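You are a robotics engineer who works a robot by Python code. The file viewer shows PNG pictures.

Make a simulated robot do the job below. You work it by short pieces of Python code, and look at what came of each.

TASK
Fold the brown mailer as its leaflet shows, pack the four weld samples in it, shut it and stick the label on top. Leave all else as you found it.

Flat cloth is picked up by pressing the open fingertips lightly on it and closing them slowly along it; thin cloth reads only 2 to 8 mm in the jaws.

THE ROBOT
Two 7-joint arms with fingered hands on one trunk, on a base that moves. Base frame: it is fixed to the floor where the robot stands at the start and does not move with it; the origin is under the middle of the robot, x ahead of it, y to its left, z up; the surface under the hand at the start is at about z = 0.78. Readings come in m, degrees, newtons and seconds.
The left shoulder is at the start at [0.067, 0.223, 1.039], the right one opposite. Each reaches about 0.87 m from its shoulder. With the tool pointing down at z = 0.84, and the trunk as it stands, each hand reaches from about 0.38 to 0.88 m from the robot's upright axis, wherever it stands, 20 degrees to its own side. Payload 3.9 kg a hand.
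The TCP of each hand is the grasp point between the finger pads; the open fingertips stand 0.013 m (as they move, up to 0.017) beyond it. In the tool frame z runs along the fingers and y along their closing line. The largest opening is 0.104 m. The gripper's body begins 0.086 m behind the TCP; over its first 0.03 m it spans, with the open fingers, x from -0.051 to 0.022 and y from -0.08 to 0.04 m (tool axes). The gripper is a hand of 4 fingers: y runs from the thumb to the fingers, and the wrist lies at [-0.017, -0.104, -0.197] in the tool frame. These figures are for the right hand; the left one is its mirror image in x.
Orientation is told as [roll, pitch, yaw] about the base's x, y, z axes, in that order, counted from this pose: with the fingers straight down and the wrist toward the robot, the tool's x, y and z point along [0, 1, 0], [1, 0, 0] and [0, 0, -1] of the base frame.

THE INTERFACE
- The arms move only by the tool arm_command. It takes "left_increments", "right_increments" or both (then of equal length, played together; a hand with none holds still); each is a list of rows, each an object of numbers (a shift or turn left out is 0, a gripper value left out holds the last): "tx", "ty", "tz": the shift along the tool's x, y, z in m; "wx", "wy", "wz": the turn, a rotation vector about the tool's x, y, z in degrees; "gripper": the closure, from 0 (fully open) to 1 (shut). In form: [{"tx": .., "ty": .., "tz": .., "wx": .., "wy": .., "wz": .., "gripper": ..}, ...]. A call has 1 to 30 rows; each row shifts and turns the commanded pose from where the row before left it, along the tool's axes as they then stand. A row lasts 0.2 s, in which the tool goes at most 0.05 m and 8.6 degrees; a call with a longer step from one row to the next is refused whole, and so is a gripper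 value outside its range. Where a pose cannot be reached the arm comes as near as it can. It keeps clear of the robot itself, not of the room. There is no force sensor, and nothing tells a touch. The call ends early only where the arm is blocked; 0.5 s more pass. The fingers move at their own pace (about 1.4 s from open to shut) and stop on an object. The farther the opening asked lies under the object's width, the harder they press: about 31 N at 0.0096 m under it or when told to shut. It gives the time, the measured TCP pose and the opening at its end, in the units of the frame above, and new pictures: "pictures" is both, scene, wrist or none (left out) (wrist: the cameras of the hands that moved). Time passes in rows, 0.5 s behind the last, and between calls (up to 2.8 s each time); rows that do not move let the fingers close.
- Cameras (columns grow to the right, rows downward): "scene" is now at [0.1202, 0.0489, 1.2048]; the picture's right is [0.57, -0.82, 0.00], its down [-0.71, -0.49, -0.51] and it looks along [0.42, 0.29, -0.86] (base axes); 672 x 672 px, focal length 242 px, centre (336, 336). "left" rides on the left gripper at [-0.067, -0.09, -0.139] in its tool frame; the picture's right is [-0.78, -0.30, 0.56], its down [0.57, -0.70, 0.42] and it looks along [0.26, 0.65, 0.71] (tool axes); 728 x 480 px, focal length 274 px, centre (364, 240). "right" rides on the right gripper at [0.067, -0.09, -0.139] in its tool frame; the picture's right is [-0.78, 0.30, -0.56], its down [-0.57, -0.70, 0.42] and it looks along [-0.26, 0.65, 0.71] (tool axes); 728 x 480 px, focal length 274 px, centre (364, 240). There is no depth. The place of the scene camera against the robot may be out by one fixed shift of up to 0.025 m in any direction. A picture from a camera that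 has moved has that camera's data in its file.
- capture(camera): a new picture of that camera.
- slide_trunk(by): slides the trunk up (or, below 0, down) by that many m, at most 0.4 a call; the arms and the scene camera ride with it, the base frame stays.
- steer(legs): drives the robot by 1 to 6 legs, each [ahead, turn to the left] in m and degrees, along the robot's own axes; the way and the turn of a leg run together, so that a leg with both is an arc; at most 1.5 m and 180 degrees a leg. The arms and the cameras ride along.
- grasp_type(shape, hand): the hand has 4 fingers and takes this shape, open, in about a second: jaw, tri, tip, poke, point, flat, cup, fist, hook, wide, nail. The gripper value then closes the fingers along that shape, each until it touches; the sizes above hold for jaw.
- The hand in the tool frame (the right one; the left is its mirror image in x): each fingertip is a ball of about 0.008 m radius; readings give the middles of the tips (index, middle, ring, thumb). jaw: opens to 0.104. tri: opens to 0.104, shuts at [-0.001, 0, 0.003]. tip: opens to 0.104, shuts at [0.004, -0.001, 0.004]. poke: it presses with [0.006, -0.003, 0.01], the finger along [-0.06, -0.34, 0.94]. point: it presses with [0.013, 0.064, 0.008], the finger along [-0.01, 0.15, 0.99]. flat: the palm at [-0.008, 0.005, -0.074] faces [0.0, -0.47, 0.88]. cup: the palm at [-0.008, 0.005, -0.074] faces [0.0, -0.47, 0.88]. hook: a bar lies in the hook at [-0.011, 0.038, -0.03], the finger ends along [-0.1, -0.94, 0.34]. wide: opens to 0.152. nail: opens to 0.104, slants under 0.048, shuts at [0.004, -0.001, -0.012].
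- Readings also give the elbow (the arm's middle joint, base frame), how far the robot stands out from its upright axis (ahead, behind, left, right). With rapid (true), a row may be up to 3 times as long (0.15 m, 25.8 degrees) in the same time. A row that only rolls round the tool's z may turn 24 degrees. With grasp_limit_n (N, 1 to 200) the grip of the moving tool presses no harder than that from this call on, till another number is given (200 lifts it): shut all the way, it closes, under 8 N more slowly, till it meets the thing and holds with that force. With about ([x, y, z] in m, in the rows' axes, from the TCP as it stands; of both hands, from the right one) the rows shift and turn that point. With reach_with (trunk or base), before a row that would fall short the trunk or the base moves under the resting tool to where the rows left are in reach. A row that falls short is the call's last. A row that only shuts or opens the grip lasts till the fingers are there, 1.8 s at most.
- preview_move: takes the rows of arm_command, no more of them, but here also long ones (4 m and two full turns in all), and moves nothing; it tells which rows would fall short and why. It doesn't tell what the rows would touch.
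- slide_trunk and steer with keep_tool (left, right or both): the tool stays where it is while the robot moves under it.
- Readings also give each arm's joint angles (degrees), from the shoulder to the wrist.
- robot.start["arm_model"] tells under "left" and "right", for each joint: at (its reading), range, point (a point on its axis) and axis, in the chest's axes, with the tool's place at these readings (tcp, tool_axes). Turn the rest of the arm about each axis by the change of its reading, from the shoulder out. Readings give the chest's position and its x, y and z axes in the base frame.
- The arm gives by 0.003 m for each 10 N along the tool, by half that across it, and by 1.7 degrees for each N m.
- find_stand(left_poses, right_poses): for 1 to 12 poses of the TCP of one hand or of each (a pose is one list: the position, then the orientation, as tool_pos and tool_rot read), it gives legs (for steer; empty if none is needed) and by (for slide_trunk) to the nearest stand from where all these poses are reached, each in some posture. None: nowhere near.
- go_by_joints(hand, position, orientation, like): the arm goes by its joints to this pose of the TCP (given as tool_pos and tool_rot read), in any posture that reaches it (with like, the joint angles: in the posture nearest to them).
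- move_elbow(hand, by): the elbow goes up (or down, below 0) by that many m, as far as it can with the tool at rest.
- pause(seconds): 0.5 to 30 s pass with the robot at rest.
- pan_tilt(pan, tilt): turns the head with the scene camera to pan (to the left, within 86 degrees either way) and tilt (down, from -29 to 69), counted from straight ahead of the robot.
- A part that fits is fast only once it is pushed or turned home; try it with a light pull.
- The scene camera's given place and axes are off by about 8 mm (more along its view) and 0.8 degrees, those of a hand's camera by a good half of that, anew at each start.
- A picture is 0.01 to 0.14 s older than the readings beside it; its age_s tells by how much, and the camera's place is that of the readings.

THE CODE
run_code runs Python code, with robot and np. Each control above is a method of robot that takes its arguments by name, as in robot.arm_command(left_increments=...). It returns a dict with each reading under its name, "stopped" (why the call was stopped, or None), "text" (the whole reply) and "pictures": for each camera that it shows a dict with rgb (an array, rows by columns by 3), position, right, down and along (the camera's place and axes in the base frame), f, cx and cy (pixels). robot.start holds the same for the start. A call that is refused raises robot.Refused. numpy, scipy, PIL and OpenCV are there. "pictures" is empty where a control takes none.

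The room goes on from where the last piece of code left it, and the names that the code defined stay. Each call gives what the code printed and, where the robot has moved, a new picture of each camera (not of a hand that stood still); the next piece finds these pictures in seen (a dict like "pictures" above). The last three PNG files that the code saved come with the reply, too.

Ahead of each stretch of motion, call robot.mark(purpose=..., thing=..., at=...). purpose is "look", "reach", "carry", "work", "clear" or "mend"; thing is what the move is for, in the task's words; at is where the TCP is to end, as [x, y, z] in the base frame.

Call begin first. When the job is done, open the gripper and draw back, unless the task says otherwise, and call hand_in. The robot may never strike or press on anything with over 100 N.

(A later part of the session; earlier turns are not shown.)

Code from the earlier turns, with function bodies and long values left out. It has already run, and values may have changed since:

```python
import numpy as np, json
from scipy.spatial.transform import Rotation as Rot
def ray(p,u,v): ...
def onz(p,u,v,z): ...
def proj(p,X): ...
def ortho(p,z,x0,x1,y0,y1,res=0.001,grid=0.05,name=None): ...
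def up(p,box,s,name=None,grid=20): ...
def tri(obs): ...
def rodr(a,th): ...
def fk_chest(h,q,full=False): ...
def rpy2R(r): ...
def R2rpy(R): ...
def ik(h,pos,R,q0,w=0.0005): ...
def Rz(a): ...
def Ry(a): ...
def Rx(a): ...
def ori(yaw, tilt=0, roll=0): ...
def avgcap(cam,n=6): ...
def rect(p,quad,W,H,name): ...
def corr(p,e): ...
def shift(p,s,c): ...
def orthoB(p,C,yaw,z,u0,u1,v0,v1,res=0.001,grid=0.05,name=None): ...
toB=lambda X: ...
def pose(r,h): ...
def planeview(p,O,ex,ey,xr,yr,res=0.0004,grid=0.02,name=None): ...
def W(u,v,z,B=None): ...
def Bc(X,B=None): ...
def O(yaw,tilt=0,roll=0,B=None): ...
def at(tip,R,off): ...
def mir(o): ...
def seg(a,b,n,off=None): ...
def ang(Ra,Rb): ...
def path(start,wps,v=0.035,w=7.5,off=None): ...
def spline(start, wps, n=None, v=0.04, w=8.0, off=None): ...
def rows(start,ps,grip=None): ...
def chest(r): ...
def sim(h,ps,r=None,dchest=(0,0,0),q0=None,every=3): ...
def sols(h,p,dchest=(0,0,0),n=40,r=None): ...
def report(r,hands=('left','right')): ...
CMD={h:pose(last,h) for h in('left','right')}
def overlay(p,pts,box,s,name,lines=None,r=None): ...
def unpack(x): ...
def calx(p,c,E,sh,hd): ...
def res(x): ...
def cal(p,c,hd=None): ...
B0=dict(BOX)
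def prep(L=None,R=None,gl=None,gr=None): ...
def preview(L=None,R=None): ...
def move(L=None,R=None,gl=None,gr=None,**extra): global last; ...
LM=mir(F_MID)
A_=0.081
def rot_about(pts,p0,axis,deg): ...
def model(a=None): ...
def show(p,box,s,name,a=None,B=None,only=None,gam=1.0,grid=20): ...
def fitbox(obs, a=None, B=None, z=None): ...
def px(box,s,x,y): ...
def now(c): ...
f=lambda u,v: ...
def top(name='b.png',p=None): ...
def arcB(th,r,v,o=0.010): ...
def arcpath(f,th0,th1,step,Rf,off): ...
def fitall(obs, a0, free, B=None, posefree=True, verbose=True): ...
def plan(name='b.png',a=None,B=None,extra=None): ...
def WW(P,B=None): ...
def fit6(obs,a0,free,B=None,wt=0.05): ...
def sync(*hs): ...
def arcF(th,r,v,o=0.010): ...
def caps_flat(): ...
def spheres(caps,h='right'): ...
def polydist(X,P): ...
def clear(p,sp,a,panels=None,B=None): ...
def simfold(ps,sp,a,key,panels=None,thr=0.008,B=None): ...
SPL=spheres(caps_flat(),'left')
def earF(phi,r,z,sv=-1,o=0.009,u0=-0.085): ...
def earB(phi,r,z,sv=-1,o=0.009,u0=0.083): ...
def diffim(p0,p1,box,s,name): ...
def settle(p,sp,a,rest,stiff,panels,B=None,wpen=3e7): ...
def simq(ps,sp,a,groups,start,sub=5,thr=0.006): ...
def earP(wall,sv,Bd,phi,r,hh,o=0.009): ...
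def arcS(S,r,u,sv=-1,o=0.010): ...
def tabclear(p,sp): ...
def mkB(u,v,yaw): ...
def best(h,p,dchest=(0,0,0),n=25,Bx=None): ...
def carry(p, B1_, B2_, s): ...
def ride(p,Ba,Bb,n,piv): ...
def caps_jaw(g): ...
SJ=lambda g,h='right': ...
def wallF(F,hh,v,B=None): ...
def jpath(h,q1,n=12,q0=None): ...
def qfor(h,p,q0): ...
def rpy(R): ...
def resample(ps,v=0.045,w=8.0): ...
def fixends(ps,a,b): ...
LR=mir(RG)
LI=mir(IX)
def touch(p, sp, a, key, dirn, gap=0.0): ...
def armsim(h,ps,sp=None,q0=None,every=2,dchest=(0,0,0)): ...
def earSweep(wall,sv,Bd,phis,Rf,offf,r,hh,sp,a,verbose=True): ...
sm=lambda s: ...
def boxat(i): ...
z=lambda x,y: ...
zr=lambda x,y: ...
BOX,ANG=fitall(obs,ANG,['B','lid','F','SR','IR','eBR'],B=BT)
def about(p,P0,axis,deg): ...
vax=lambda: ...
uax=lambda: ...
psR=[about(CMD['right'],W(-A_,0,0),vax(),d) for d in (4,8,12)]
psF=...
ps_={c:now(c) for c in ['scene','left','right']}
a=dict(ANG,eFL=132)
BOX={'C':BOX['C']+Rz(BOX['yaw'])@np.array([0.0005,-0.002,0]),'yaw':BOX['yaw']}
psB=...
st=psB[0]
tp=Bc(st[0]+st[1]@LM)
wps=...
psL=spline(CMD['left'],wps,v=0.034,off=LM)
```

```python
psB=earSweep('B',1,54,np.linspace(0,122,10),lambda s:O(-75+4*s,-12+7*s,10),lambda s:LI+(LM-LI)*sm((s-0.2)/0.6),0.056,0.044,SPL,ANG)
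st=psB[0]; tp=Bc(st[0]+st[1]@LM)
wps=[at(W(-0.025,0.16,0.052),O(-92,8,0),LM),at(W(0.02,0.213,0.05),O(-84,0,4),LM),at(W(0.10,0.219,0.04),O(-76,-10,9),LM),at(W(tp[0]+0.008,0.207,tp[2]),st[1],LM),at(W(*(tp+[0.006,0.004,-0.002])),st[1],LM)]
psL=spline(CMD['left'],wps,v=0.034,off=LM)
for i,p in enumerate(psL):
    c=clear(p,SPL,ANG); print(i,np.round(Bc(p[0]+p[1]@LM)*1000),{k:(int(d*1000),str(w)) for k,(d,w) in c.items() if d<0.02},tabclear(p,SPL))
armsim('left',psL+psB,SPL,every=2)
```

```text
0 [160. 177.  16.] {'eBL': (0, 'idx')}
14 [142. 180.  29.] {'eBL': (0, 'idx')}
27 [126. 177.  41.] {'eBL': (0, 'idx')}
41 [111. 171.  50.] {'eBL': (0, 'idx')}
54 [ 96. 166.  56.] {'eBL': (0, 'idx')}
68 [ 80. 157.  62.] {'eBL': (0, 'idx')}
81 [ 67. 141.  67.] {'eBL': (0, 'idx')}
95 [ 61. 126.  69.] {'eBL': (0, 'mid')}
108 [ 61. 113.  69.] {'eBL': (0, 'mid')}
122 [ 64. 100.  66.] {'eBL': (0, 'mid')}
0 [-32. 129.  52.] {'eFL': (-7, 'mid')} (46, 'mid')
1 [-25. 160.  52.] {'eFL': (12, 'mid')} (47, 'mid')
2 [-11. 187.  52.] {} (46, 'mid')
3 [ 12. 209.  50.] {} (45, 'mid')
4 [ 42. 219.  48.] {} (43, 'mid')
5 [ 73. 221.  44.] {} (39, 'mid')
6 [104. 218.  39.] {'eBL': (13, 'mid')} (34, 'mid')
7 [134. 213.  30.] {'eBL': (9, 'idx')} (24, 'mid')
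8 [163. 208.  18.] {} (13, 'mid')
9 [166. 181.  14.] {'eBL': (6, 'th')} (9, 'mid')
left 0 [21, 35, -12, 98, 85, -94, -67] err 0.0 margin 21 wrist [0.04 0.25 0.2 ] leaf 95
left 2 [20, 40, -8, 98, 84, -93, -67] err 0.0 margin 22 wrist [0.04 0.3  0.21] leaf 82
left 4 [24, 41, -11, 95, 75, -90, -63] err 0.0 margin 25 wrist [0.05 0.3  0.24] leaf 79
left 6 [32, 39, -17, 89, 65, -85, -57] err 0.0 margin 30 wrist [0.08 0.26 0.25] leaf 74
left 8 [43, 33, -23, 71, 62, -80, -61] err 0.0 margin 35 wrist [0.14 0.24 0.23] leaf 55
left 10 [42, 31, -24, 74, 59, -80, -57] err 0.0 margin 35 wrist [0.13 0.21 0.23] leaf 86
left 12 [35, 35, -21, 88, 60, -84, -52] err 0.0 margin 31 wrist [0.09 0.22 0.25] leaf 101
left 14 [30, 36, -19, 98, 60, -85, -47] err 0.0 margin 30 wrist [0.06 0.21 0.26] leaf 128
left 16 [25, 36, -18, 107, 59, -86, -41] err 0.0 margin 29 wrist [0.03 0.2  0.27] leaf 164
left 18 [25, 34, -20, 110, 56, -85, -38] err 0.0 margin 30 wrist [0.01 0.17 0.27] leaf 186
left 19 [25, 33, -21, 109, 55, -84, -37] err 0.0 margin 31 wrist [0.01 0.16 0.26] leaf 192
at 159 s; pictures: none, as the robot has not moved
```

```python
robot.mark(purpose='work',thing='left back ear of the mailer',at=list(map(float,psB[-1][0])))
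r=move(L=psL+psB[1:])
ps_={c:now(c) for c in ['scene','left','right']}
a=dict(ANG,eBL=120)
show(ps_['scene'],(180,150,460,420),3.5,'s.png',a=a,grid=20)
show(ps_['right'],(0,0,728,480),1.5,'r.png',a=a,grid=40,gam=.8)
```

```text
t 162.9 stopped None
  >> left joints allow a turn about the tool's z of: [170.0, -140.0]
left err mm [-1.1 -1.6 -0.3] deg 0.5 w 0.0 q [ 25.  33. -22. 109.  56. -84. -37.]
   tips(box mm) [[34, 97, 69], [63, 98, 67], [86, 114, 77], [-5, 122, 90]] tool [[-16.7, 96.0, -24.1], [10.3, 105.1, -18.5], [39.2, 96.7, -23.8], [-41.4, 56.9, -47.0]]
right err mm [ 2.3 -1.4  1.5] deg 0.3 w 0.0 q [ -2.  33. -46. 136. -12. -73.  63.]
   tips(box mm) [[-83, -8, 48], [-81, -27, 44], [-82, -47, 44], [-95, -17, 46]] tool [[7.8, 6.4, 4.1], [-11.2, 6.1, 3.7], [-30.2, 5.2, -1.0], [0.3, -6.8, 2.1]]
at 163 s; pictures: scene, left, s.png, r.png
```

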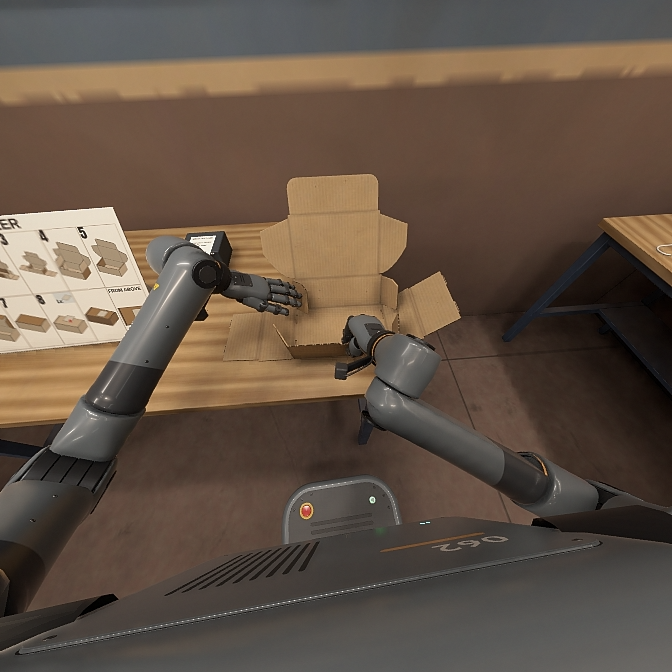

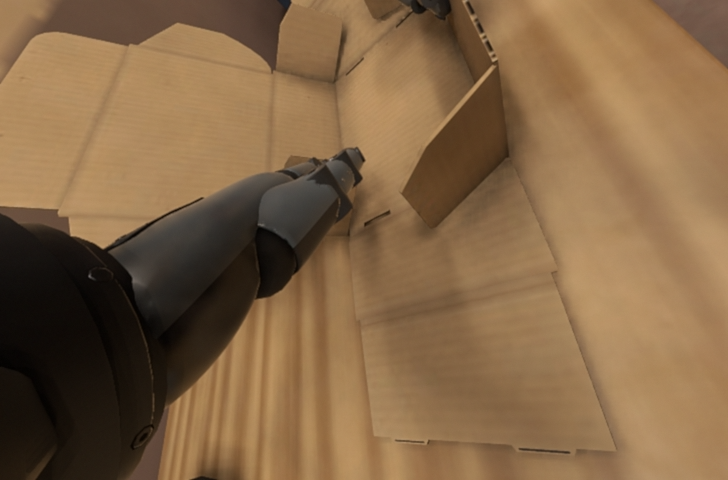

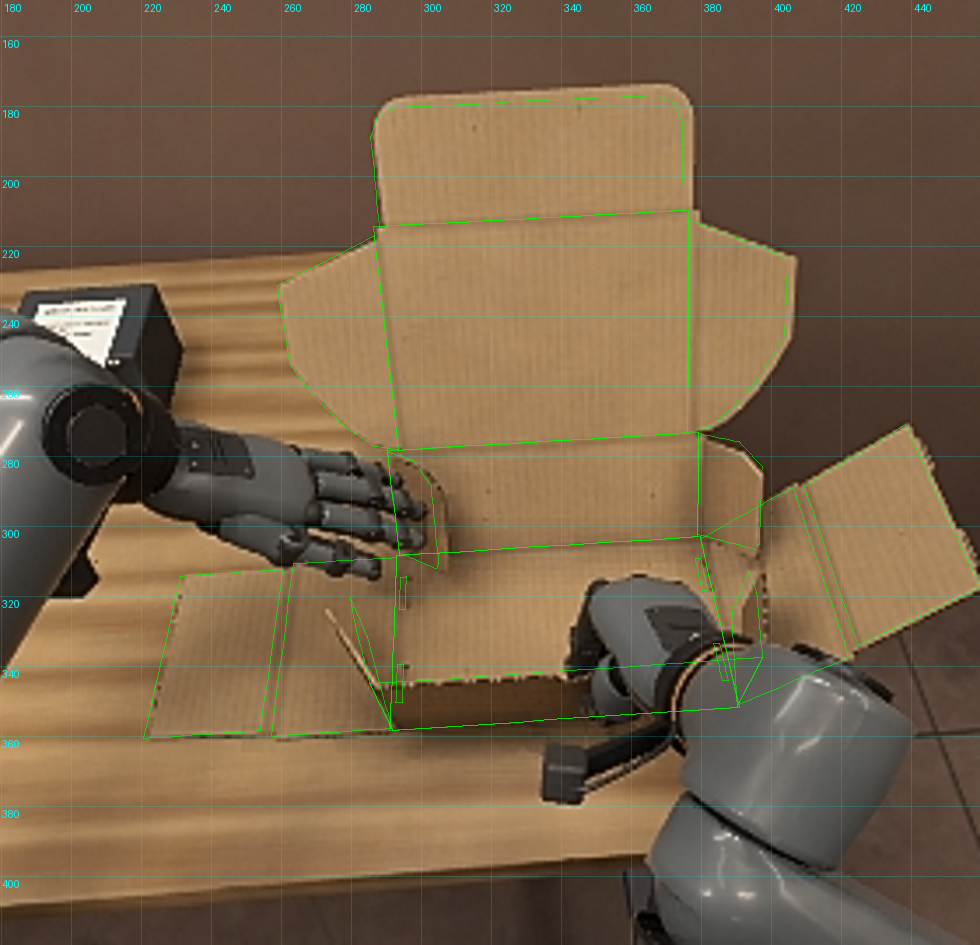

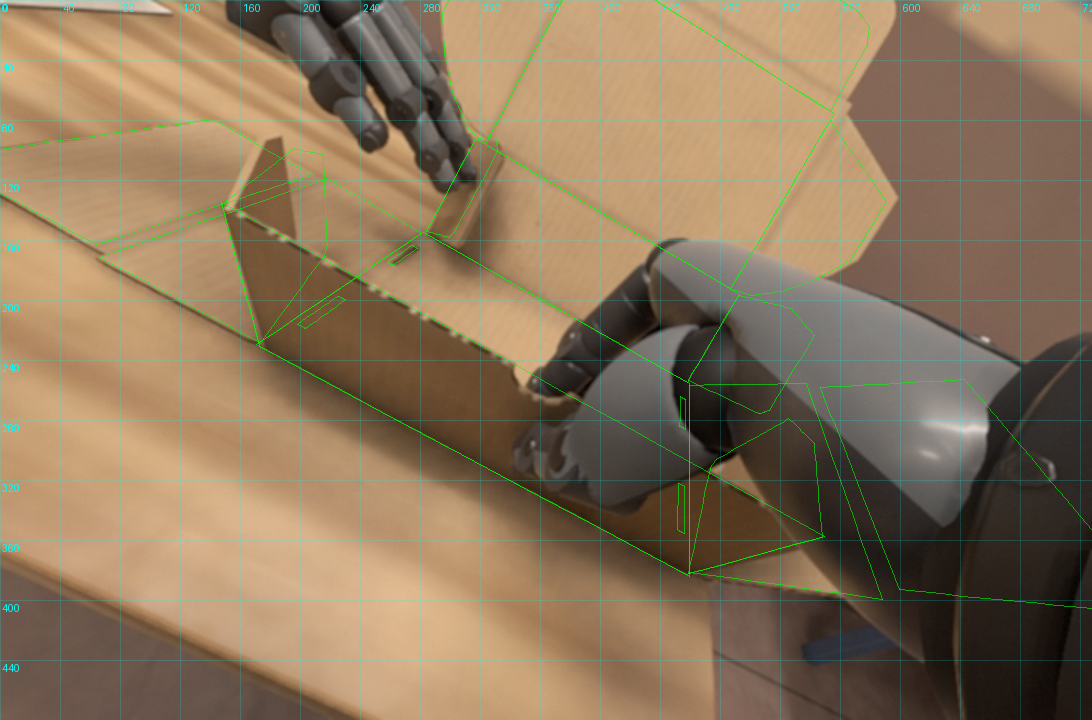

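```python
last=robot.pause(seconds=12)
ANG.update(eFL=62,eBL=72,B=55,lid=2)
PIN0=CMD['right']            # pressing pose with F=81
hingeB=W(A_,0,-0.002); hingeF=W(-A_,0,0)
def Rpose(F,pitch,lift=0.0):
    p=about(PIN0,hingeF,vax(),F-81); p=(p[0]+np.array([0,0,lift]),p[1]); return about(p,hingeB,vax(),pitch)
pit=lambda p,d:about(p,hingeB,vax(),d)
PT=10
Ra=O(-48,20,-4)
wps=[at(W(0.062,0.17,0.064),O(-72,2,8),LM),at(W(0.0,0.212,0.068),O(-66,12,2),LM),at(W(-0.09,0.215,0.058),O(-56,18,-2),LM),at(W(-0.115,0.208,0.016),Ra,LM),at(W(-0.10,0.198,0.0085),Ra,LM)]
psL=spline(CMD['left'],wps,v=0.034,off=LM); n1=len(psL)
psL+=path(psL[-1],[at(W(-0.056,0.188,0.0085),O(-50,20,-4),LM)],v=0.016,off=LM); n2=len(psL)
sched=[(81,0,0)]*4+[(81-14*s,PT*s,0.002*min(1,3*s)) for s in np.linspace(0,1,6)[1:]]
sched+=[sched[-1]]*(n2-len(sched))
for i,p in enumerate(psL):
    F_,pt,_=sched[i]; c=clear(pit(p,-pt),SPL,dict(ANG,F=F_)); print(i,pt,np.round(Bc(p[0]+p[1]@LM)*1000),{k:(int(d*1000),str(w)) for k,(d,w) in c.items() if d<0.015},tabclear(p,SPL))
armsim('left',psL,SPL); psR=[Rpose(*s) for s in sched]; armsim('right',psR,every=4)
```

```text
0 0 [ 68. 130.  65.] {'eBL': (-9, 'mid')} (59, 'mid')
1 0 [ 65. 160.  64.] {'eBL': (8, 'idx')} (59, 'mid')
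2 0 [ 49. 186.  65.] {} (60, 'mid')
3 0 [ 25. 202.  67.] {} (62, 'mid')
4 2.0 [ -2. 212.  68.] {} (63, 'mid')
5 4.0 [-28. 216.  67.] {} (62, 'mid')
6 6.000000000000001 [-55. 217.  65.] {} (59, 'mid')
7 8.0 [-81. 216.  60.] {} (55, 'mid')
8 10.0 [-101.  214.   48.] {} (42, 'mid')
9 10.0 [-113.  211.   24.] {} (19, 'mid')
10 10.0 [-100.  198.    8.] {'IL': (13, 'ring')} (3, 'mid')
11 10.0 [-85. 195.   8.] {'SL': (11, 'mid'), 'IL': (7, 'ring')} (3, 'mid')
12 10.0 [-71. 191.   8.] {'SL': (6, 'mid'), 'IL': (2, 'ring')} (3, 'mid')
13 10.0 [-56. 188.   8.] {'SL': (2, 'mid'), 'IL': (-1, 'ring')} (3, 'mid')
left 0 [23, 35, -17, 107, 60, -83, -43] err 0.0 margin 32 wrist [0.02 0.2  0.25] leaf 156
left 2 [16, 36, -7, 105, 71, -82, -52] err 0.0 margin 33 wrist [0.01 0.28 0.22] leaf 112
left 4 [3, 36, 3, 113, 78, -82, -53] err 0.0 margin 31 wrist [-0.05  0.33  0.2 ] leaf 135
left 6 [-11, 33, 8, 124, 78, -79, -51] err 0.0 margin 20 wrist [-0.12  0.34  0.18] leaf 177
left 8 [-25, 26, 10, 132, 76, -73, -52] err 0.0 margin 12 wrist [-0.19  0.33  0.15] leaf 213
left 10 [-29, 21, 4, 130, 69, -66, -53] err 0.0 margin 14 wrist [-0.21  0.31  0.1 ] leaf 224
left 12 [-23, 22, 3, 126, 69, -67, -51] err 0.0 margin 18 wrist [-0.18  0.3   0.1 ] leaf 205
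left 13 [-20, 22, 2, 124, 68, -67, -51] err 0.0 margin 20 wrist [-0.16  0.3   0.1 ] leaf 195
right 0 [-3, 33, -46, 136, -13, -72, 63] err 0.0 margin 8 wrist [-0.21 -0.18  0.21] leaf 570
right 4 [-3, 33, -46, 137, -14, -72, 63] err 0.0 margin 7 wrist [-0.22 -0.18  0.22] leaf 572
right 8 [-3, 34, -47, 139, -17, -73, 63] err 0.0 margin 5 wrist [-0.22 -0.18  0.23] leaf 580
right 12 [-3, 34, -47, 139, -17, -73, 63] err 0.0 margin 5 wrist [-0.22 -0.18  0.23] leaf 580
right 13 [-3, 34, -47, 139, -17, -73, 63] err 0.0 margin 5 wrist [-0.22 -0.18  0.23] leaf 580
at 175 s; pictures: scene
```

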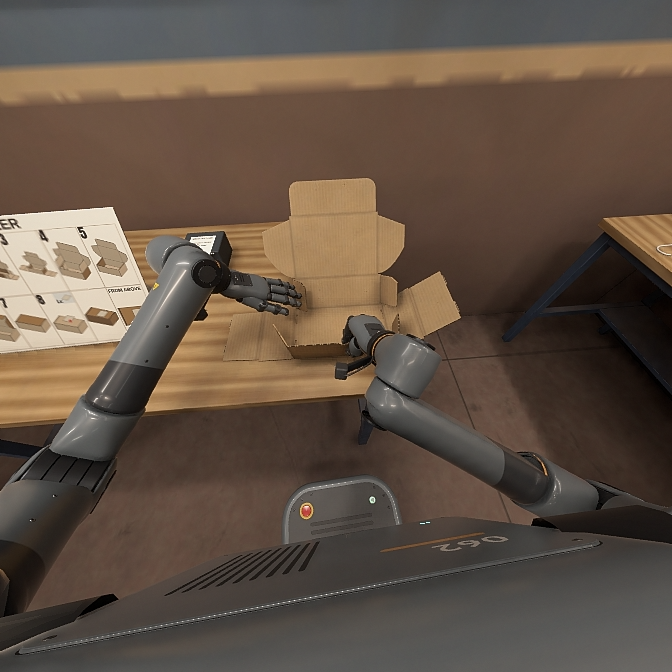

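```python
robot.mark(purpose='reach',thing='left side wall of the mailer',at=list(map(float,psL[10][0])))
restL=psL[11:]
r=move(L=psL[:11],R=psR[:11])
ps_={c:now(c) for c in ['scene','left','right']}
Q=Ry(PT); c0=np.array([A_,0,-0.002]); BP={'C':W(*(c0-Q@c0)),'yaw':BOX['yaw'],'pitch':PT}
a=dict(ANG,F=67,B=50)
show(ps_['scene'],(180,150,460,420),3.5,'s.png',a=a,B=BP,grid=20)
show(ps_['right'],(0,0,728,480),1.5,'r.png',a=a,B=BP,grid=40,gam=.8)
show(ps_['left'],(0,0,728,480),1.5,'l.png',a=a,B=BP,grid=40,gam=.7)
```

```text
t 178.4 stopped None
  >> left joints allow a turn about the tool's z of: [240.0, -50.0]
  >> right joints allow a turn about the tool's z of: [70.0, -320.0]
left err mm [ 1.8 -3.4 -0.9] deg 0.5 w 0.0 q [-29.  23.   3. 130.  70. -65. -53.]
   tips(box mm) [[-126, 184, 13], [-99, 194, 10], [-84, 220, 9], [-174, 201, 23]] tool [[-16.7, 96.0, -24.1], [10.6, 105.3, -19.7], [39.2, 96.7, -23.8], [-41.4, 56.9, -47.0]]
right err mm [ 0.5 -0.   0.5] deg 0.4 w 0.0 q [ -2.  34. -46. 140. -16. -74.  63.]
   tips(box mm) [[-85, -7, 77], [-82, -25, 72], [-83, -46, 73], [-99, -16, 73]] tool [[7.8, 6.4, 4.1], [-10.4, 7.0, 4.6], [-30.4, 5.1, -1.6], [-0.1, -8.4, 2.1]]
at 178 s; pictures: scene, right, left, s.png, r.png, l.png
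```

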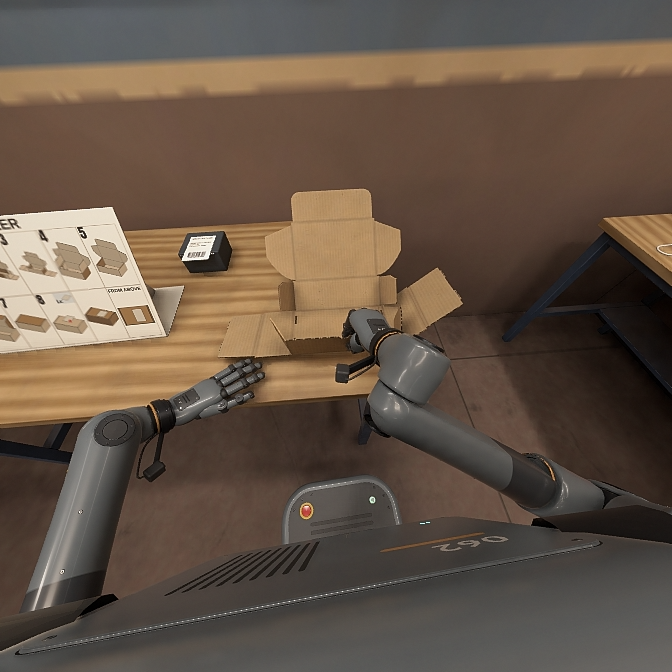

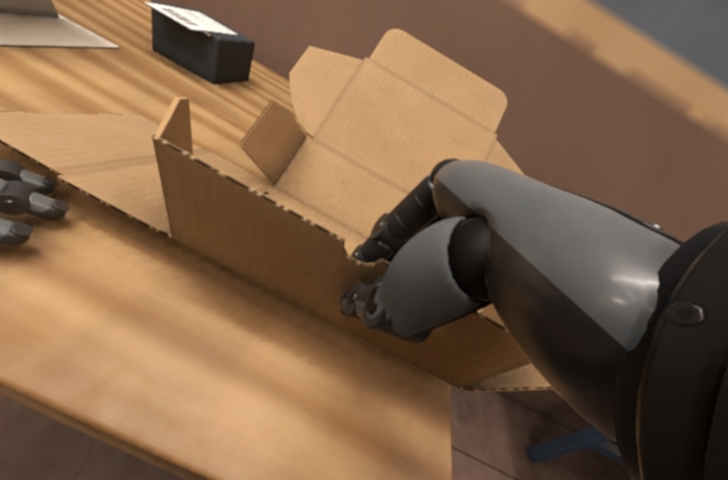

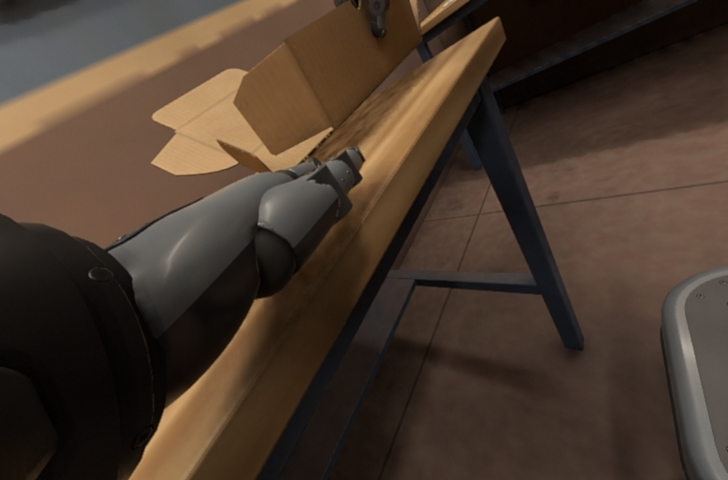

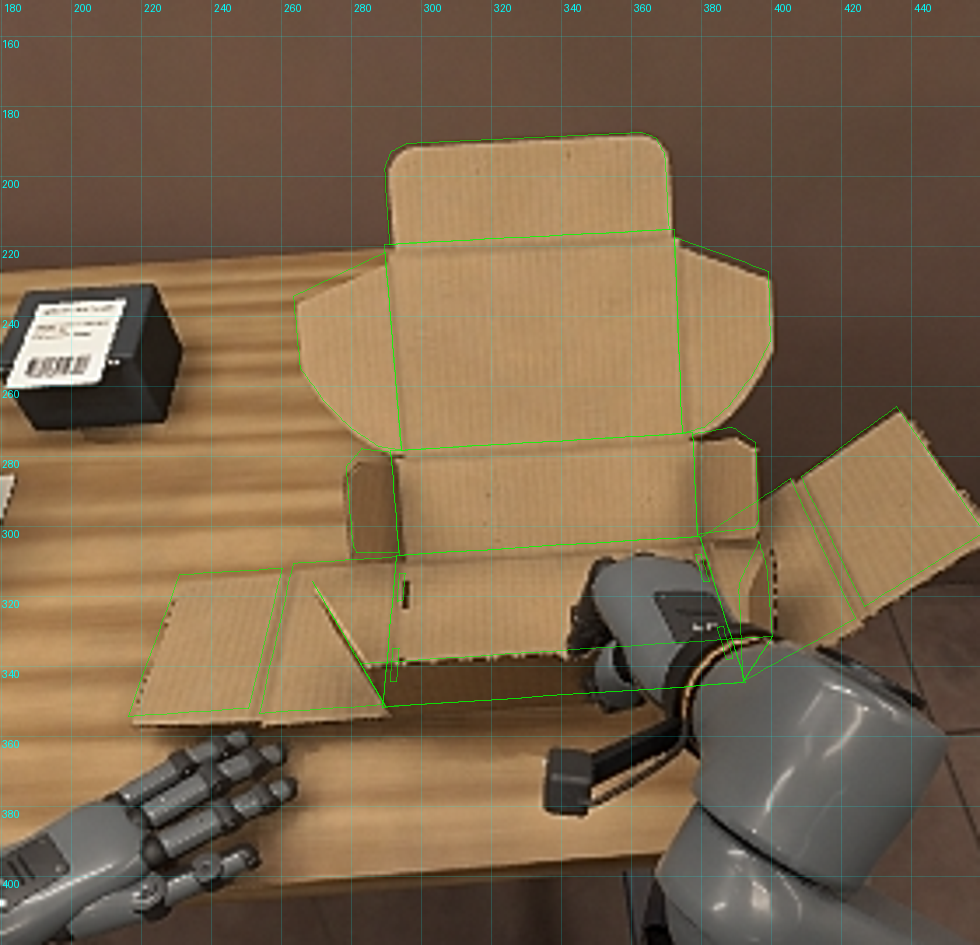

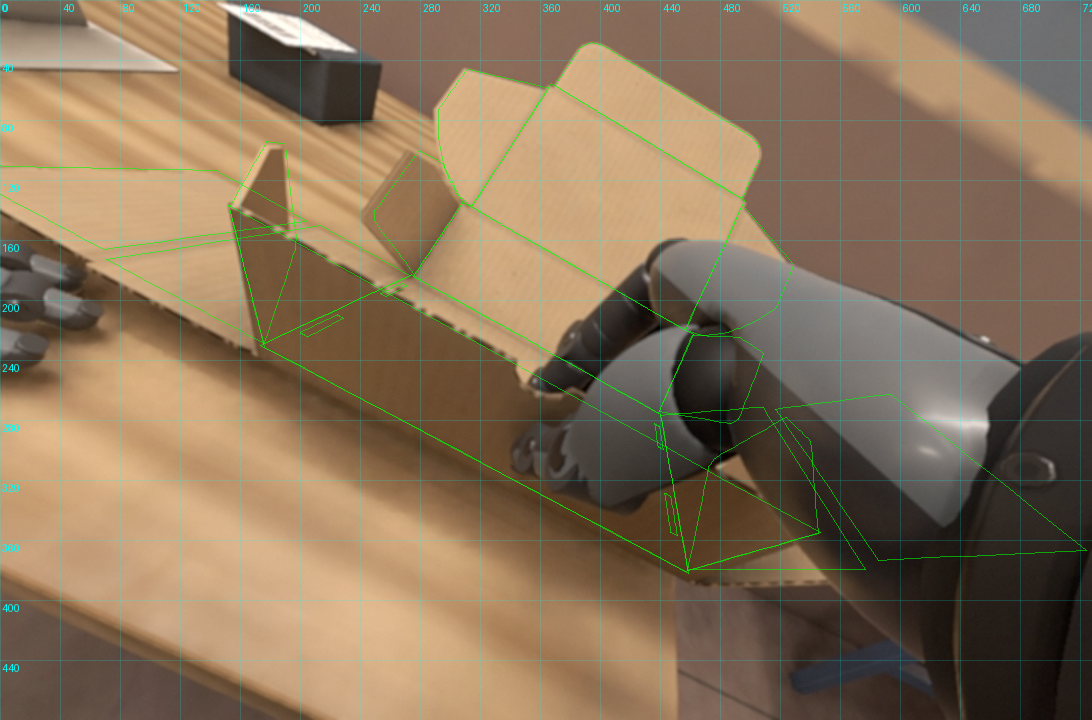

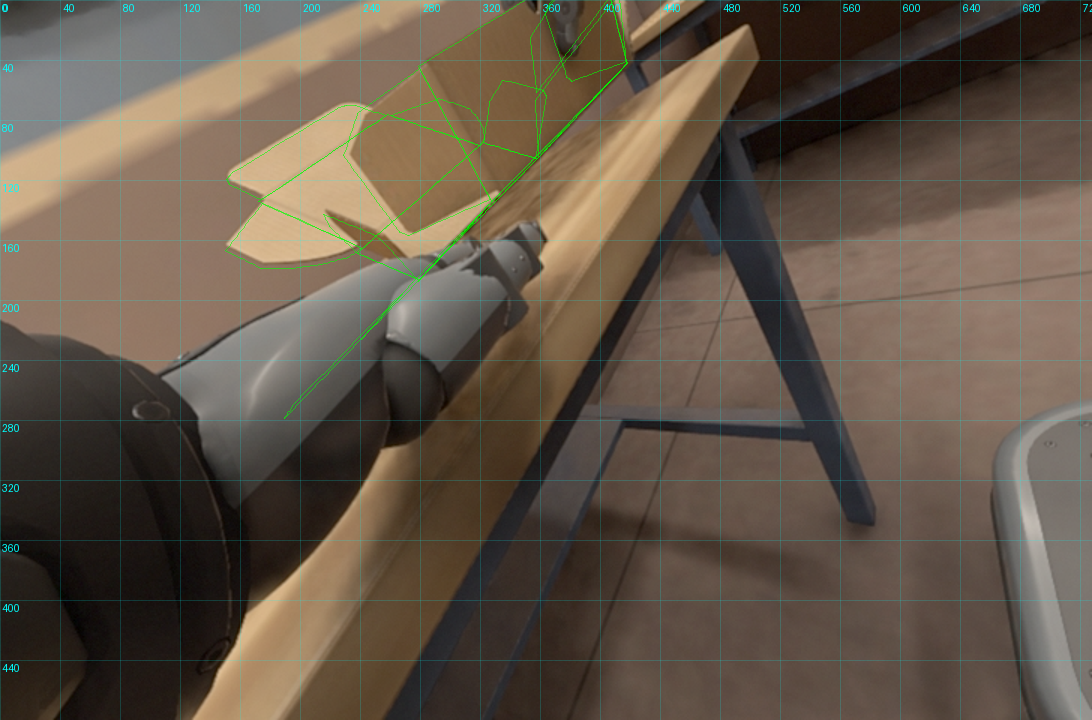

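```python
Ss=np.linspace(0,102,12)[1:]
pts=[10,8,5.5,3,1]+[0]*6
psA=[pit(at(arcS(S,0.064,-0.052,sv=1),O(-52-28*sm(S/80),22+6*np.sin(np.radians(S*1.8)),-4+4*S/100),LM),pt) for S,pt in zip(Ss,pts)]
for p,S,pt in zip(psA,Ss,pts):
    c=clear(pit(p,-pt),SPL,dict(ANG,F=70,B=50,SL=S,eFL=max(62,S+10),eBL=max(70,S+5))); print(round(S),np.round(Bc(p[0]+p[1]@LM)*1000),{k:(int(d*1000),str(w)) for k,(d,w) in c.items() if d<0.008},tabclear(p,SPL))
psL=restL+psA
psR=[CMD['right']]*len(restL)+[Rpose(67,pt,0.002) for pt in pts]
armsim('left',psL,SPL,every=3)
preview(L=psL,R=psR)
```

```text
9 [-50. 188.  24.] {'SL': (-3, 'idx'), 'IL': (0, 'mid')} (15, 'ring')
19 [-49. 187.  29.] {'SL': (-2, 'idx'), 'IL': (4, 'mid')} (21, 'ring')
28 [-49. 185.  34.] {'SL': (-2, 'idx')} (26, 'ring')
37 [-50. 181.  38.] {'SL': (0, 'idx')} (31, 'ring')
46 [-51. 175.  42.] {'SL': (0, 'mid')} (31, 'thenar')
56 [-52. 168.  47.] {'SL': (0, 'mid')} (35, 'thenar')
65 [-52. 160.  54.] {'SL': (0, 'mid')} (43, 'thenar')
74 [-52. 151.  59.] {'SL': (0, 'mid')} (51, 'thenar')
83 [-52. 141.  62.] {'SL': (0, 'mid')} (57, 'mid')
93 [-52. 130.  64.] {'SL': (1, 'mid')} (59, 'mid')
102 [-52. 120.  65.] {'eFL': (4, 'idx'), 'SL': (1, 'mid')} (59, 'mid')
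left 0 [-26, 23, 3, 128, 70, -65, -52] err 0.0 margin 16 wrist [-0.2  0.3  0.1] leaf 214
left 3 [-14, 27, 3, 122, 74, -74, -42] err 0.0 margin 22 wrist [-0.13  0.31  0.13] leaf 183
left 6 [-9, 26, 5, 113, 86, -77, -61] err 0.0 margin 31 wrist [-0.1   0.32  0.1 ] leaf 147
left 9 [1, 28, 3, 105, 91, -85, -69] err 0.0 margin 30 wrist [-0.05  0.32  0.12] leaf 108
left 12 [3, 29, -1, 110, 87, -85, -64] err 0.0 margin 30 wrist [-0.04  0.28  0.15] leaf 121
left 13 [3, 29, -3, 111, 85, -85, -62] err 0.0 margin 30 wrist [-0.04  0.27  0.15] leaf 130
rows 14 every row is in reach
left fingertips at the last pose, as now bent (base frame): [[0.287, 0.198, 0.848], [0.316, 0.199, 0.848], [0.339, 0.218, 0.847], [0.247, 0.231, 0.855]]
right fingertips at the last pose, as now bent (base frame): [[0.3, 0.063, 0.827], [0.307, 0.047, 0.823], [0.31, 0.027, 0.825], [0.29, 0.053, 0.822]]
at 178 s; pictures: scene
```

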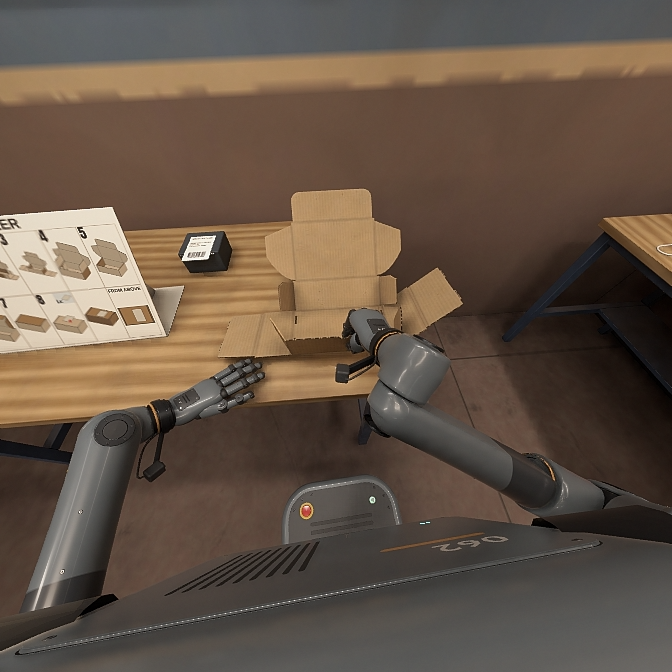

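```python
robot.mark(purpose='work',thing='left side wall of the mailer',at=list(map(float,psL[-1][0])))
r=move(L=psL,R=psR)
ps_={c:now(c) for c in ['scene','left','right']}
a=dict(ANG,F=71,B=50,SL=102,eFL=112,eBL=108)
show(ps_['scene'],(180,150,460,420),3.5,'s.png',a=a,grid=20)
show(ps_['right'],(0,0,728,480),1.5,'r.png',a=a,grid=40,gam=.8)
```

```text
t 181.6 stopped None
  >> left joints allow a turn about the tool's z of: [150.0, -130.0]
  >> right joints allow a turn about the tool's z of: [60.0, -240.0]
left err mm [ 1.5 -0.1 -0.3] deg 0.6 w 0.0 q [  4.  30.  -3. 111.  86. -84. -62.]
   tips(box mm) [[-79, 126, 67], [-50, 120, 66], [-25, 135, 68], [-111, 166, 75]] tool [[-16.7, 96.0, -24.1], [11.1, 105.7, -19.3], [38.0, 96.5, -24.9], [-41.4, 56.9, -47.0]]
right err mm [-0.1 -2.6  1.3] deg 0.5 w 0.0 q [-12.  37. -50. 134. -37. -57.  73.]
   tips(box mm) [[-96, -10, 47], [-95, -28, 44], [-93, -48, 45], [-108, -19, 41]] tool [[7.8, 6.4, 4.1], [-10.8, 5.4, 3.6], [-29.9, 6.4, -2.0], [-0.7, -7.8, 2.7]]
at 182 s; pictures: scene, right, left, s.png, r.png
```

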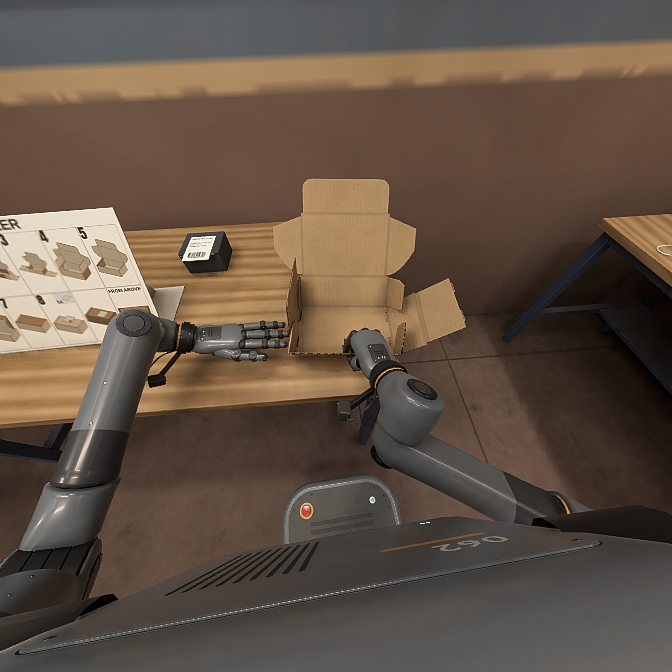

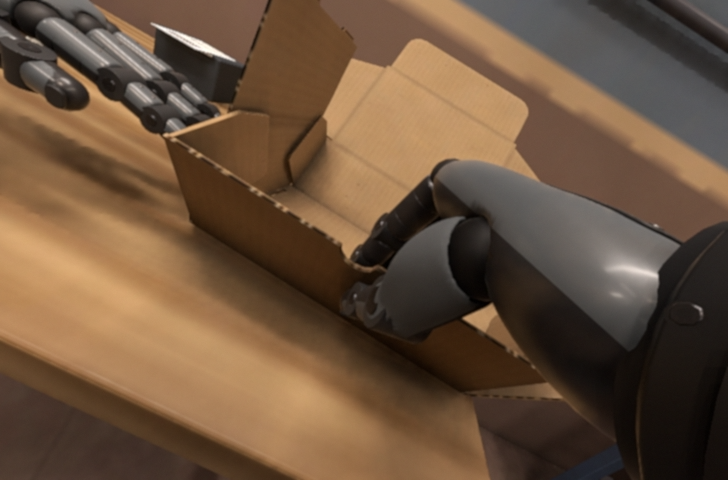

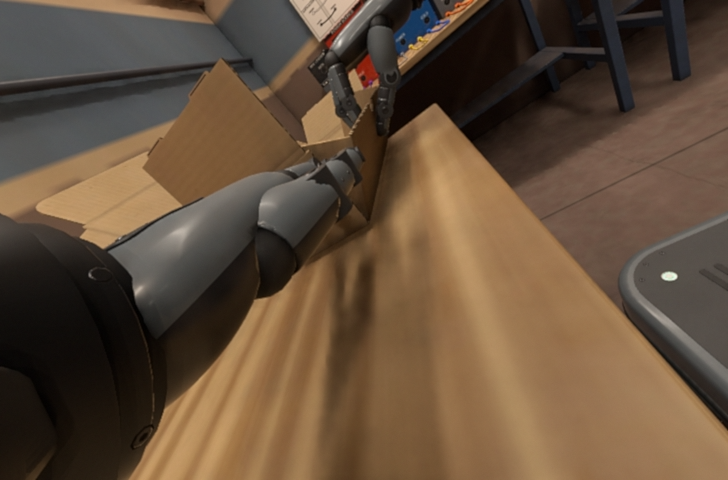

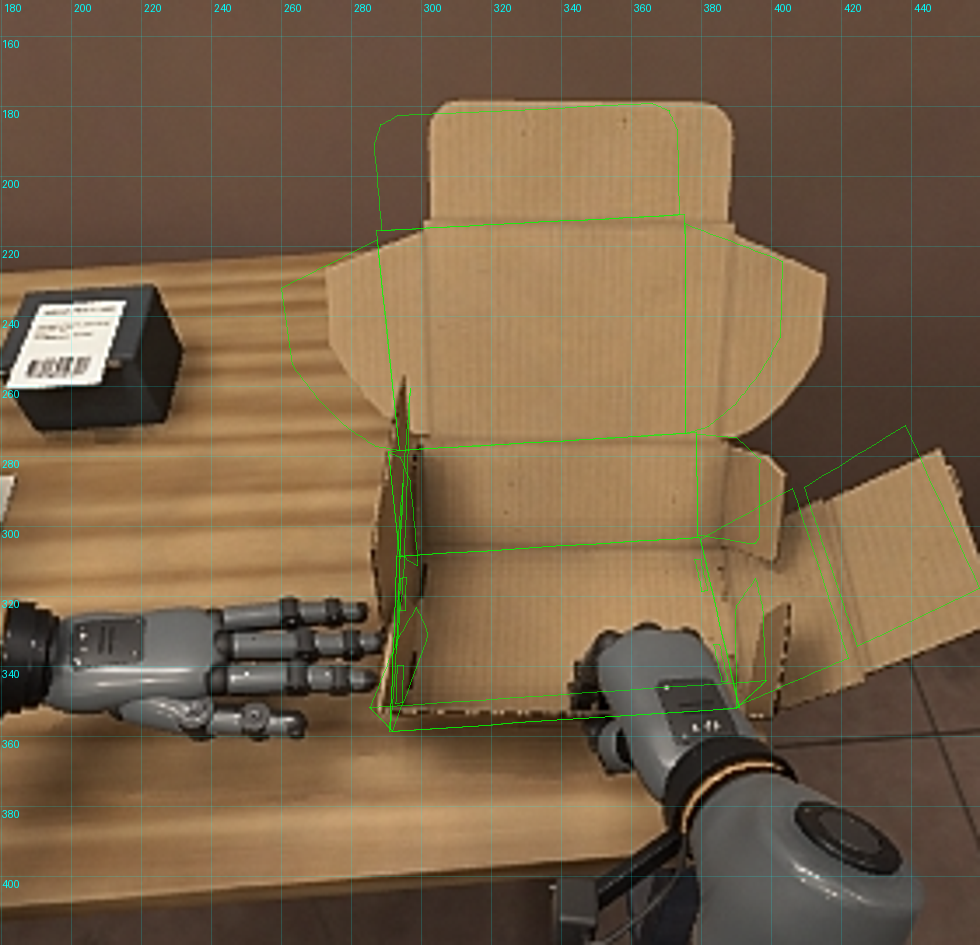

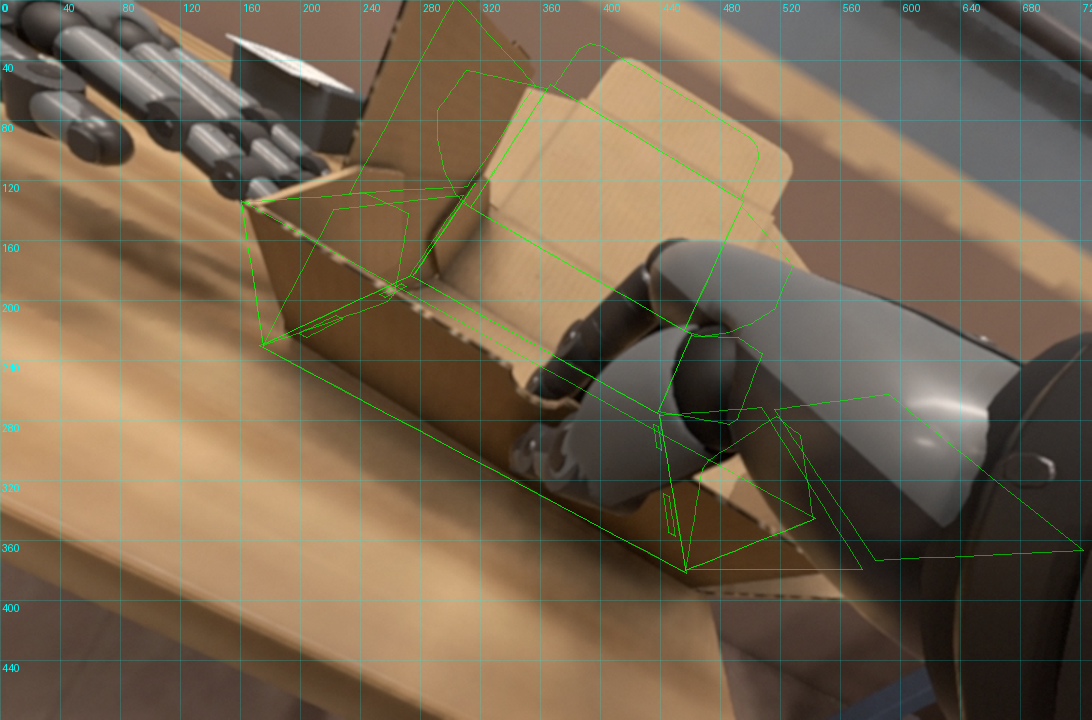

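```python
S_,R_,L_=ps_['scene'],ps_['right'],ps_['left']
obs=[(S_,z(424,221),'lid',2),(S_,z(734,223),'lid',1),(S_,z(326,267),'dL',5),(S_,z(826,273),'dR',5),(S_,z(941,450),'IR',2),(S_,z(786,475),'eBR',3),(S_,z(864,680),'SR',1),
(S_,z(380,710),'F',2),(S_,z(773,718),'F',1),(S_,z(722,545),'base',1),
(R_,zr(527,88),'dL',5),(R_,zr(245,205),'F',2),(R_,zr(286,331),'base',3),(R_,zr(700,591),'base',0),(R_,zr(343,161),'SL',1),(R_,zr(532,75),'IL',2),(R_,zr(403,173),'eFL',3),
(L_,(220,58),'IL',1),(L_,(142,168),'IL',2),(L_,(371,220),'base',3)]
BN,a=fit6(obs,dict(ANG,F=67,B=50,SL=95,IL=0,eFL=100),['B','lid','F','SR','IR','eBR','SL','IL','eFL'],B=BOX)
BN,a=fitall(obs,a,['B','lid','F','SR','IR','eBR','SL','IL','eFL'],B=BOX)
show(S_,(180,150,460,420),3.5,'s.png',a=a,B=BN,grid=20)
show(R_,(0,0,728,480),1.5,'r.png',a=a,B=BN,grid=40,gam=.8)
```

```text
box in B0 [ 0.0173 -0.1253  0.0029] -9.05 pitch 0.9 roll 2.3 {'B': 51.1, 'lid': -0.3, 'F': 58.4, 'SR': 38.3, 'IR': 6.1, 'eBR': 69.0, 'SL': 87.2, 'IL': 12.1, 'eFL': 96.2} res [  1.7  -1.5   0.7   0.6   1.5  -0.7   1.2   1.8  -0.3   0.2  -0.   -0.
   0.4  -0.4  -0.2   0.8   2.3   1.    0.6   0.8 -13.1  -0.7   0.6   0.1
   3.4  -0.2  -1.3   2.7  -5.9   6.6   7.8  -0.1   0.9  -1.1  -5.1  -2.2
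  -0.5   0.3  -4.8   0.2]
box in B0 [ 0.017  -0.1251  0.    ] -10.76 {'B': np.float64(51.3), 'lid': np.float64(2.1), 'F': np.float64(62.9), 'SR': np.float64(39.3), 'IR': np.float64(6.0), 'eBR': np.float64(69.0), 'SL': np.float64(89.9), 'IL': np.float64(7.0), 'eFL': np.float64(94.4)} res [  1.1  -0.7   1.7  -0.7   1.5   0.9   3.2   0.5   0.5  -0.4   0.    0.7
  -0.8   1.   -2.2  -0.8  -0.4  -0.1   1.8   1.1 -14.7   1.    1.4   4.9
   1.7   6.3  -3.    5.   -9.6  18.7   1.9   3.7  -5.6   8.1  -2.4   9.6
   1.7   6.4  -1.8   9.9]
at 182 s; pictures: s.png, r.png
```

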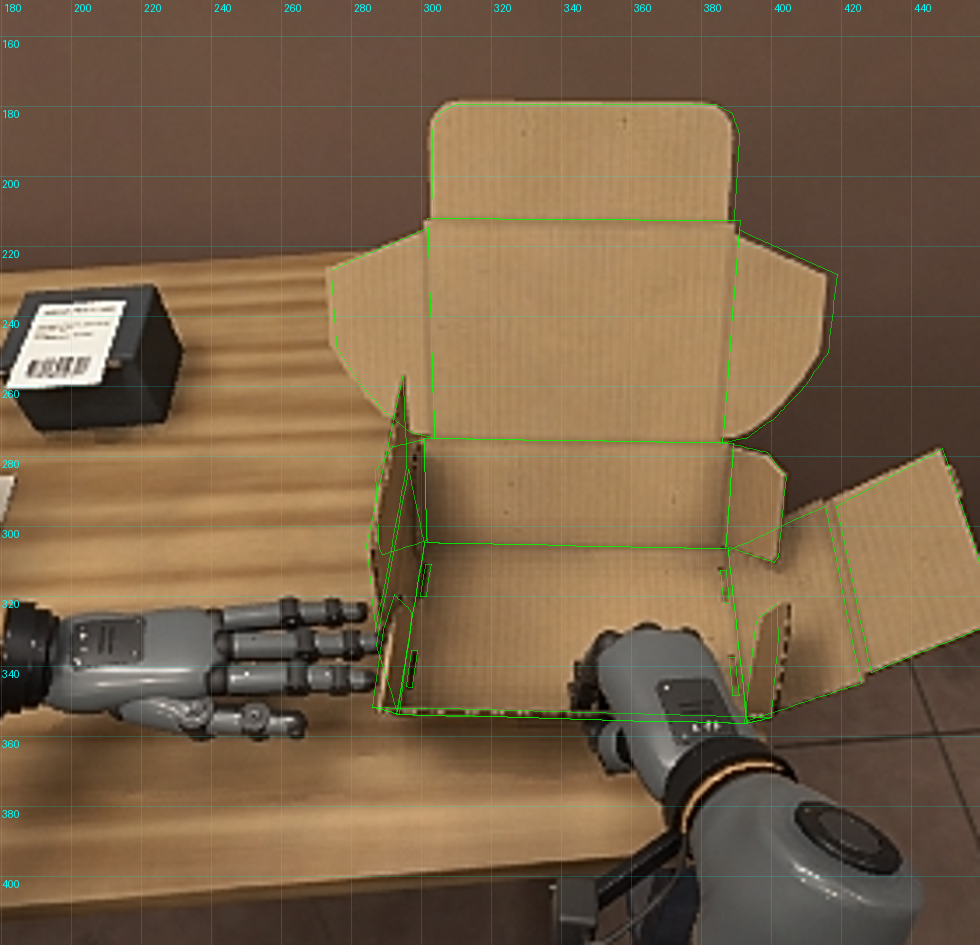

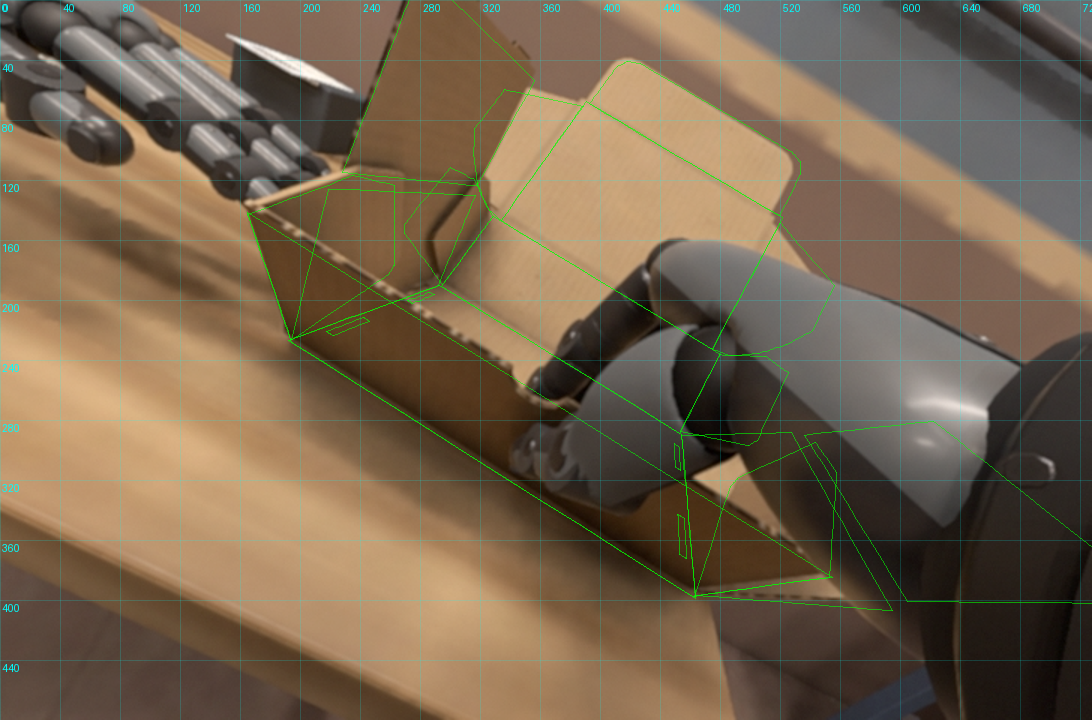

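```python
obs2=[o for i,o in enumerate(obs) if i not in (10,14)]
B6,a=fit6(obs2,dict(ANG,F=67,B=50,SL=95,IL=0,eFL=100),['B','lid','F','SR','IR','eBR','SL','IL','eFL'],B=BOX)
def Q6(B): return Rz(B['yaw'])@Ry(B.get('pitch',0))@Rx(B.get('roll',0))
def Bc6(X,B): return (np.asarray(X)-B['C'])@Q6(B)
pr=pose(last,'right'); pl=pose(last,'left')
x=Bc6(pr[0],B6); print('pinch',np.round(x,4),'hh',np.hypot(x[0]+A_,x[2]),'F',np.degrees(np.arctan2(x[2],-(x[0]+A_))))
x=Bc6(pl[0]+pl[1]@np.array(last['left_fingertips']).T[:,1],B6); print('left tip',np.round(x,4))
print(np.round(Bc(WW(model()['base'],B6),B0),4))
```

```text
box in B0 [ 0.0165 -0.1241  0.0043] -8.52 pitch 0.1 roll 1.7 {'B': 53.1, 'lid': -6.1, 'F': 60.8, 'SR': 36.7, 'IR': 5.9, 'eBR': 67.8, 'SL': 106.7, 'IL': -28.3, 'eFL': 96.8} res [-0.2 -1.1 -1.4 -0.3 -0.2 -0.1 -0.5  0.3  0.  -0.   0.   0.2  0.6 -0.5
 -0.5  0.8  2.2 -0.6  0.2 -0.1 -0.5 -0.9  0.5  1.4 -0.5  1.3  1.3 -1.1
 -0.6  0.7  0.5 -0.3 -0.1  2.  -2.4 -0. ]
pinch [-0.1012 -0.0127  0.0428] hh 0.04732838637719814 F 64.78675317250669
left tip [-0.0582  0.1298  0.058 ]
[[-0.0819 -0.2342  0.0007]
 [ 0.0783 -0.2582  0.0003]
 [ 0.1149 -0.014   0.0078]
 [-0.0453  0.01    0.0082]]
at 182 s; pictures: none, as the robot has not moved
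```

```python
BOX=mkB(0.017,-0.102,-4)
tR=(wallF(66,0.0478,-0.0127)+uax()*0.001,CMD['right'][1])
tL=at(arcS(104,0.057,-0.058,sv=1),CMD['left'][1],LM)
print(np.round(Bc(tR[0])-Bc(CMD['right'][0]),4),np.round(Bc(tL[0])-Bc(CMD['left'][0]),4))
robot.mark(purpose='work',thing='left side wall of the mailer',at=list(map(float,tL[0])))
r=move(L=seg(CMD['left'],tL,4),R=seg(CMD['right'],tR,4))
ps_={c:now(c) for c in ['scene','left','right']}
a=dict(ANG,F=66,B=51,SL=104,IL=0,eFL=118,eBL=110)
show(ps_['scene'],(180,150,460,420),3.5,'s.png',a=a,grid=20)
show(ps_['right'],(0,0,728,480),1.5,'r.png',a=a,grid=40,gam=.8)
```

```text
[ 0.0003  0.0127 -0.002 ] [-0.0089  0.0095 -0.007 ]
t 182.9 stopped None
  >> left joints allow a turn about the tool's z of: [150.0, -120.0]
  >> right joints allow a turn about the tool's z of: [60.0, -230.0]
left err mm [ 0.2 -0.3  2. ] deg 0.9 w 0.0 q [  2.  30.  -2. 111.  87. -85. -64.]
   tips(box mm) [[-86, 126, 63], [-58, 118, 71], [-32, 135, 64], [-118, 166, 70]] tool [[-16.7, 96.0, -24.1], [10.2, 110.4, -26.9], [38.0, 96.5, -24.9], [-41.4, 56.9, -47.0]]
right err mm [-0.  -2.8  0.9] deg 0.5 w 0.0 q [-10.  34. -52. 132. -38. -58.  72.]
   tips(box mm) [[-94, -7, 45], [-93, -25, 41], [-92, -45, 43], [-106, -15, 39]] tool [[7.8, 6.4, 4.1], [-10.8, 5.4, 3.6], [-29.9, 6.4, -2.0], [-0.3, -8.0, 3.1]]
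at 183 s; pictures: scene, right, left, s.png, r.png
```

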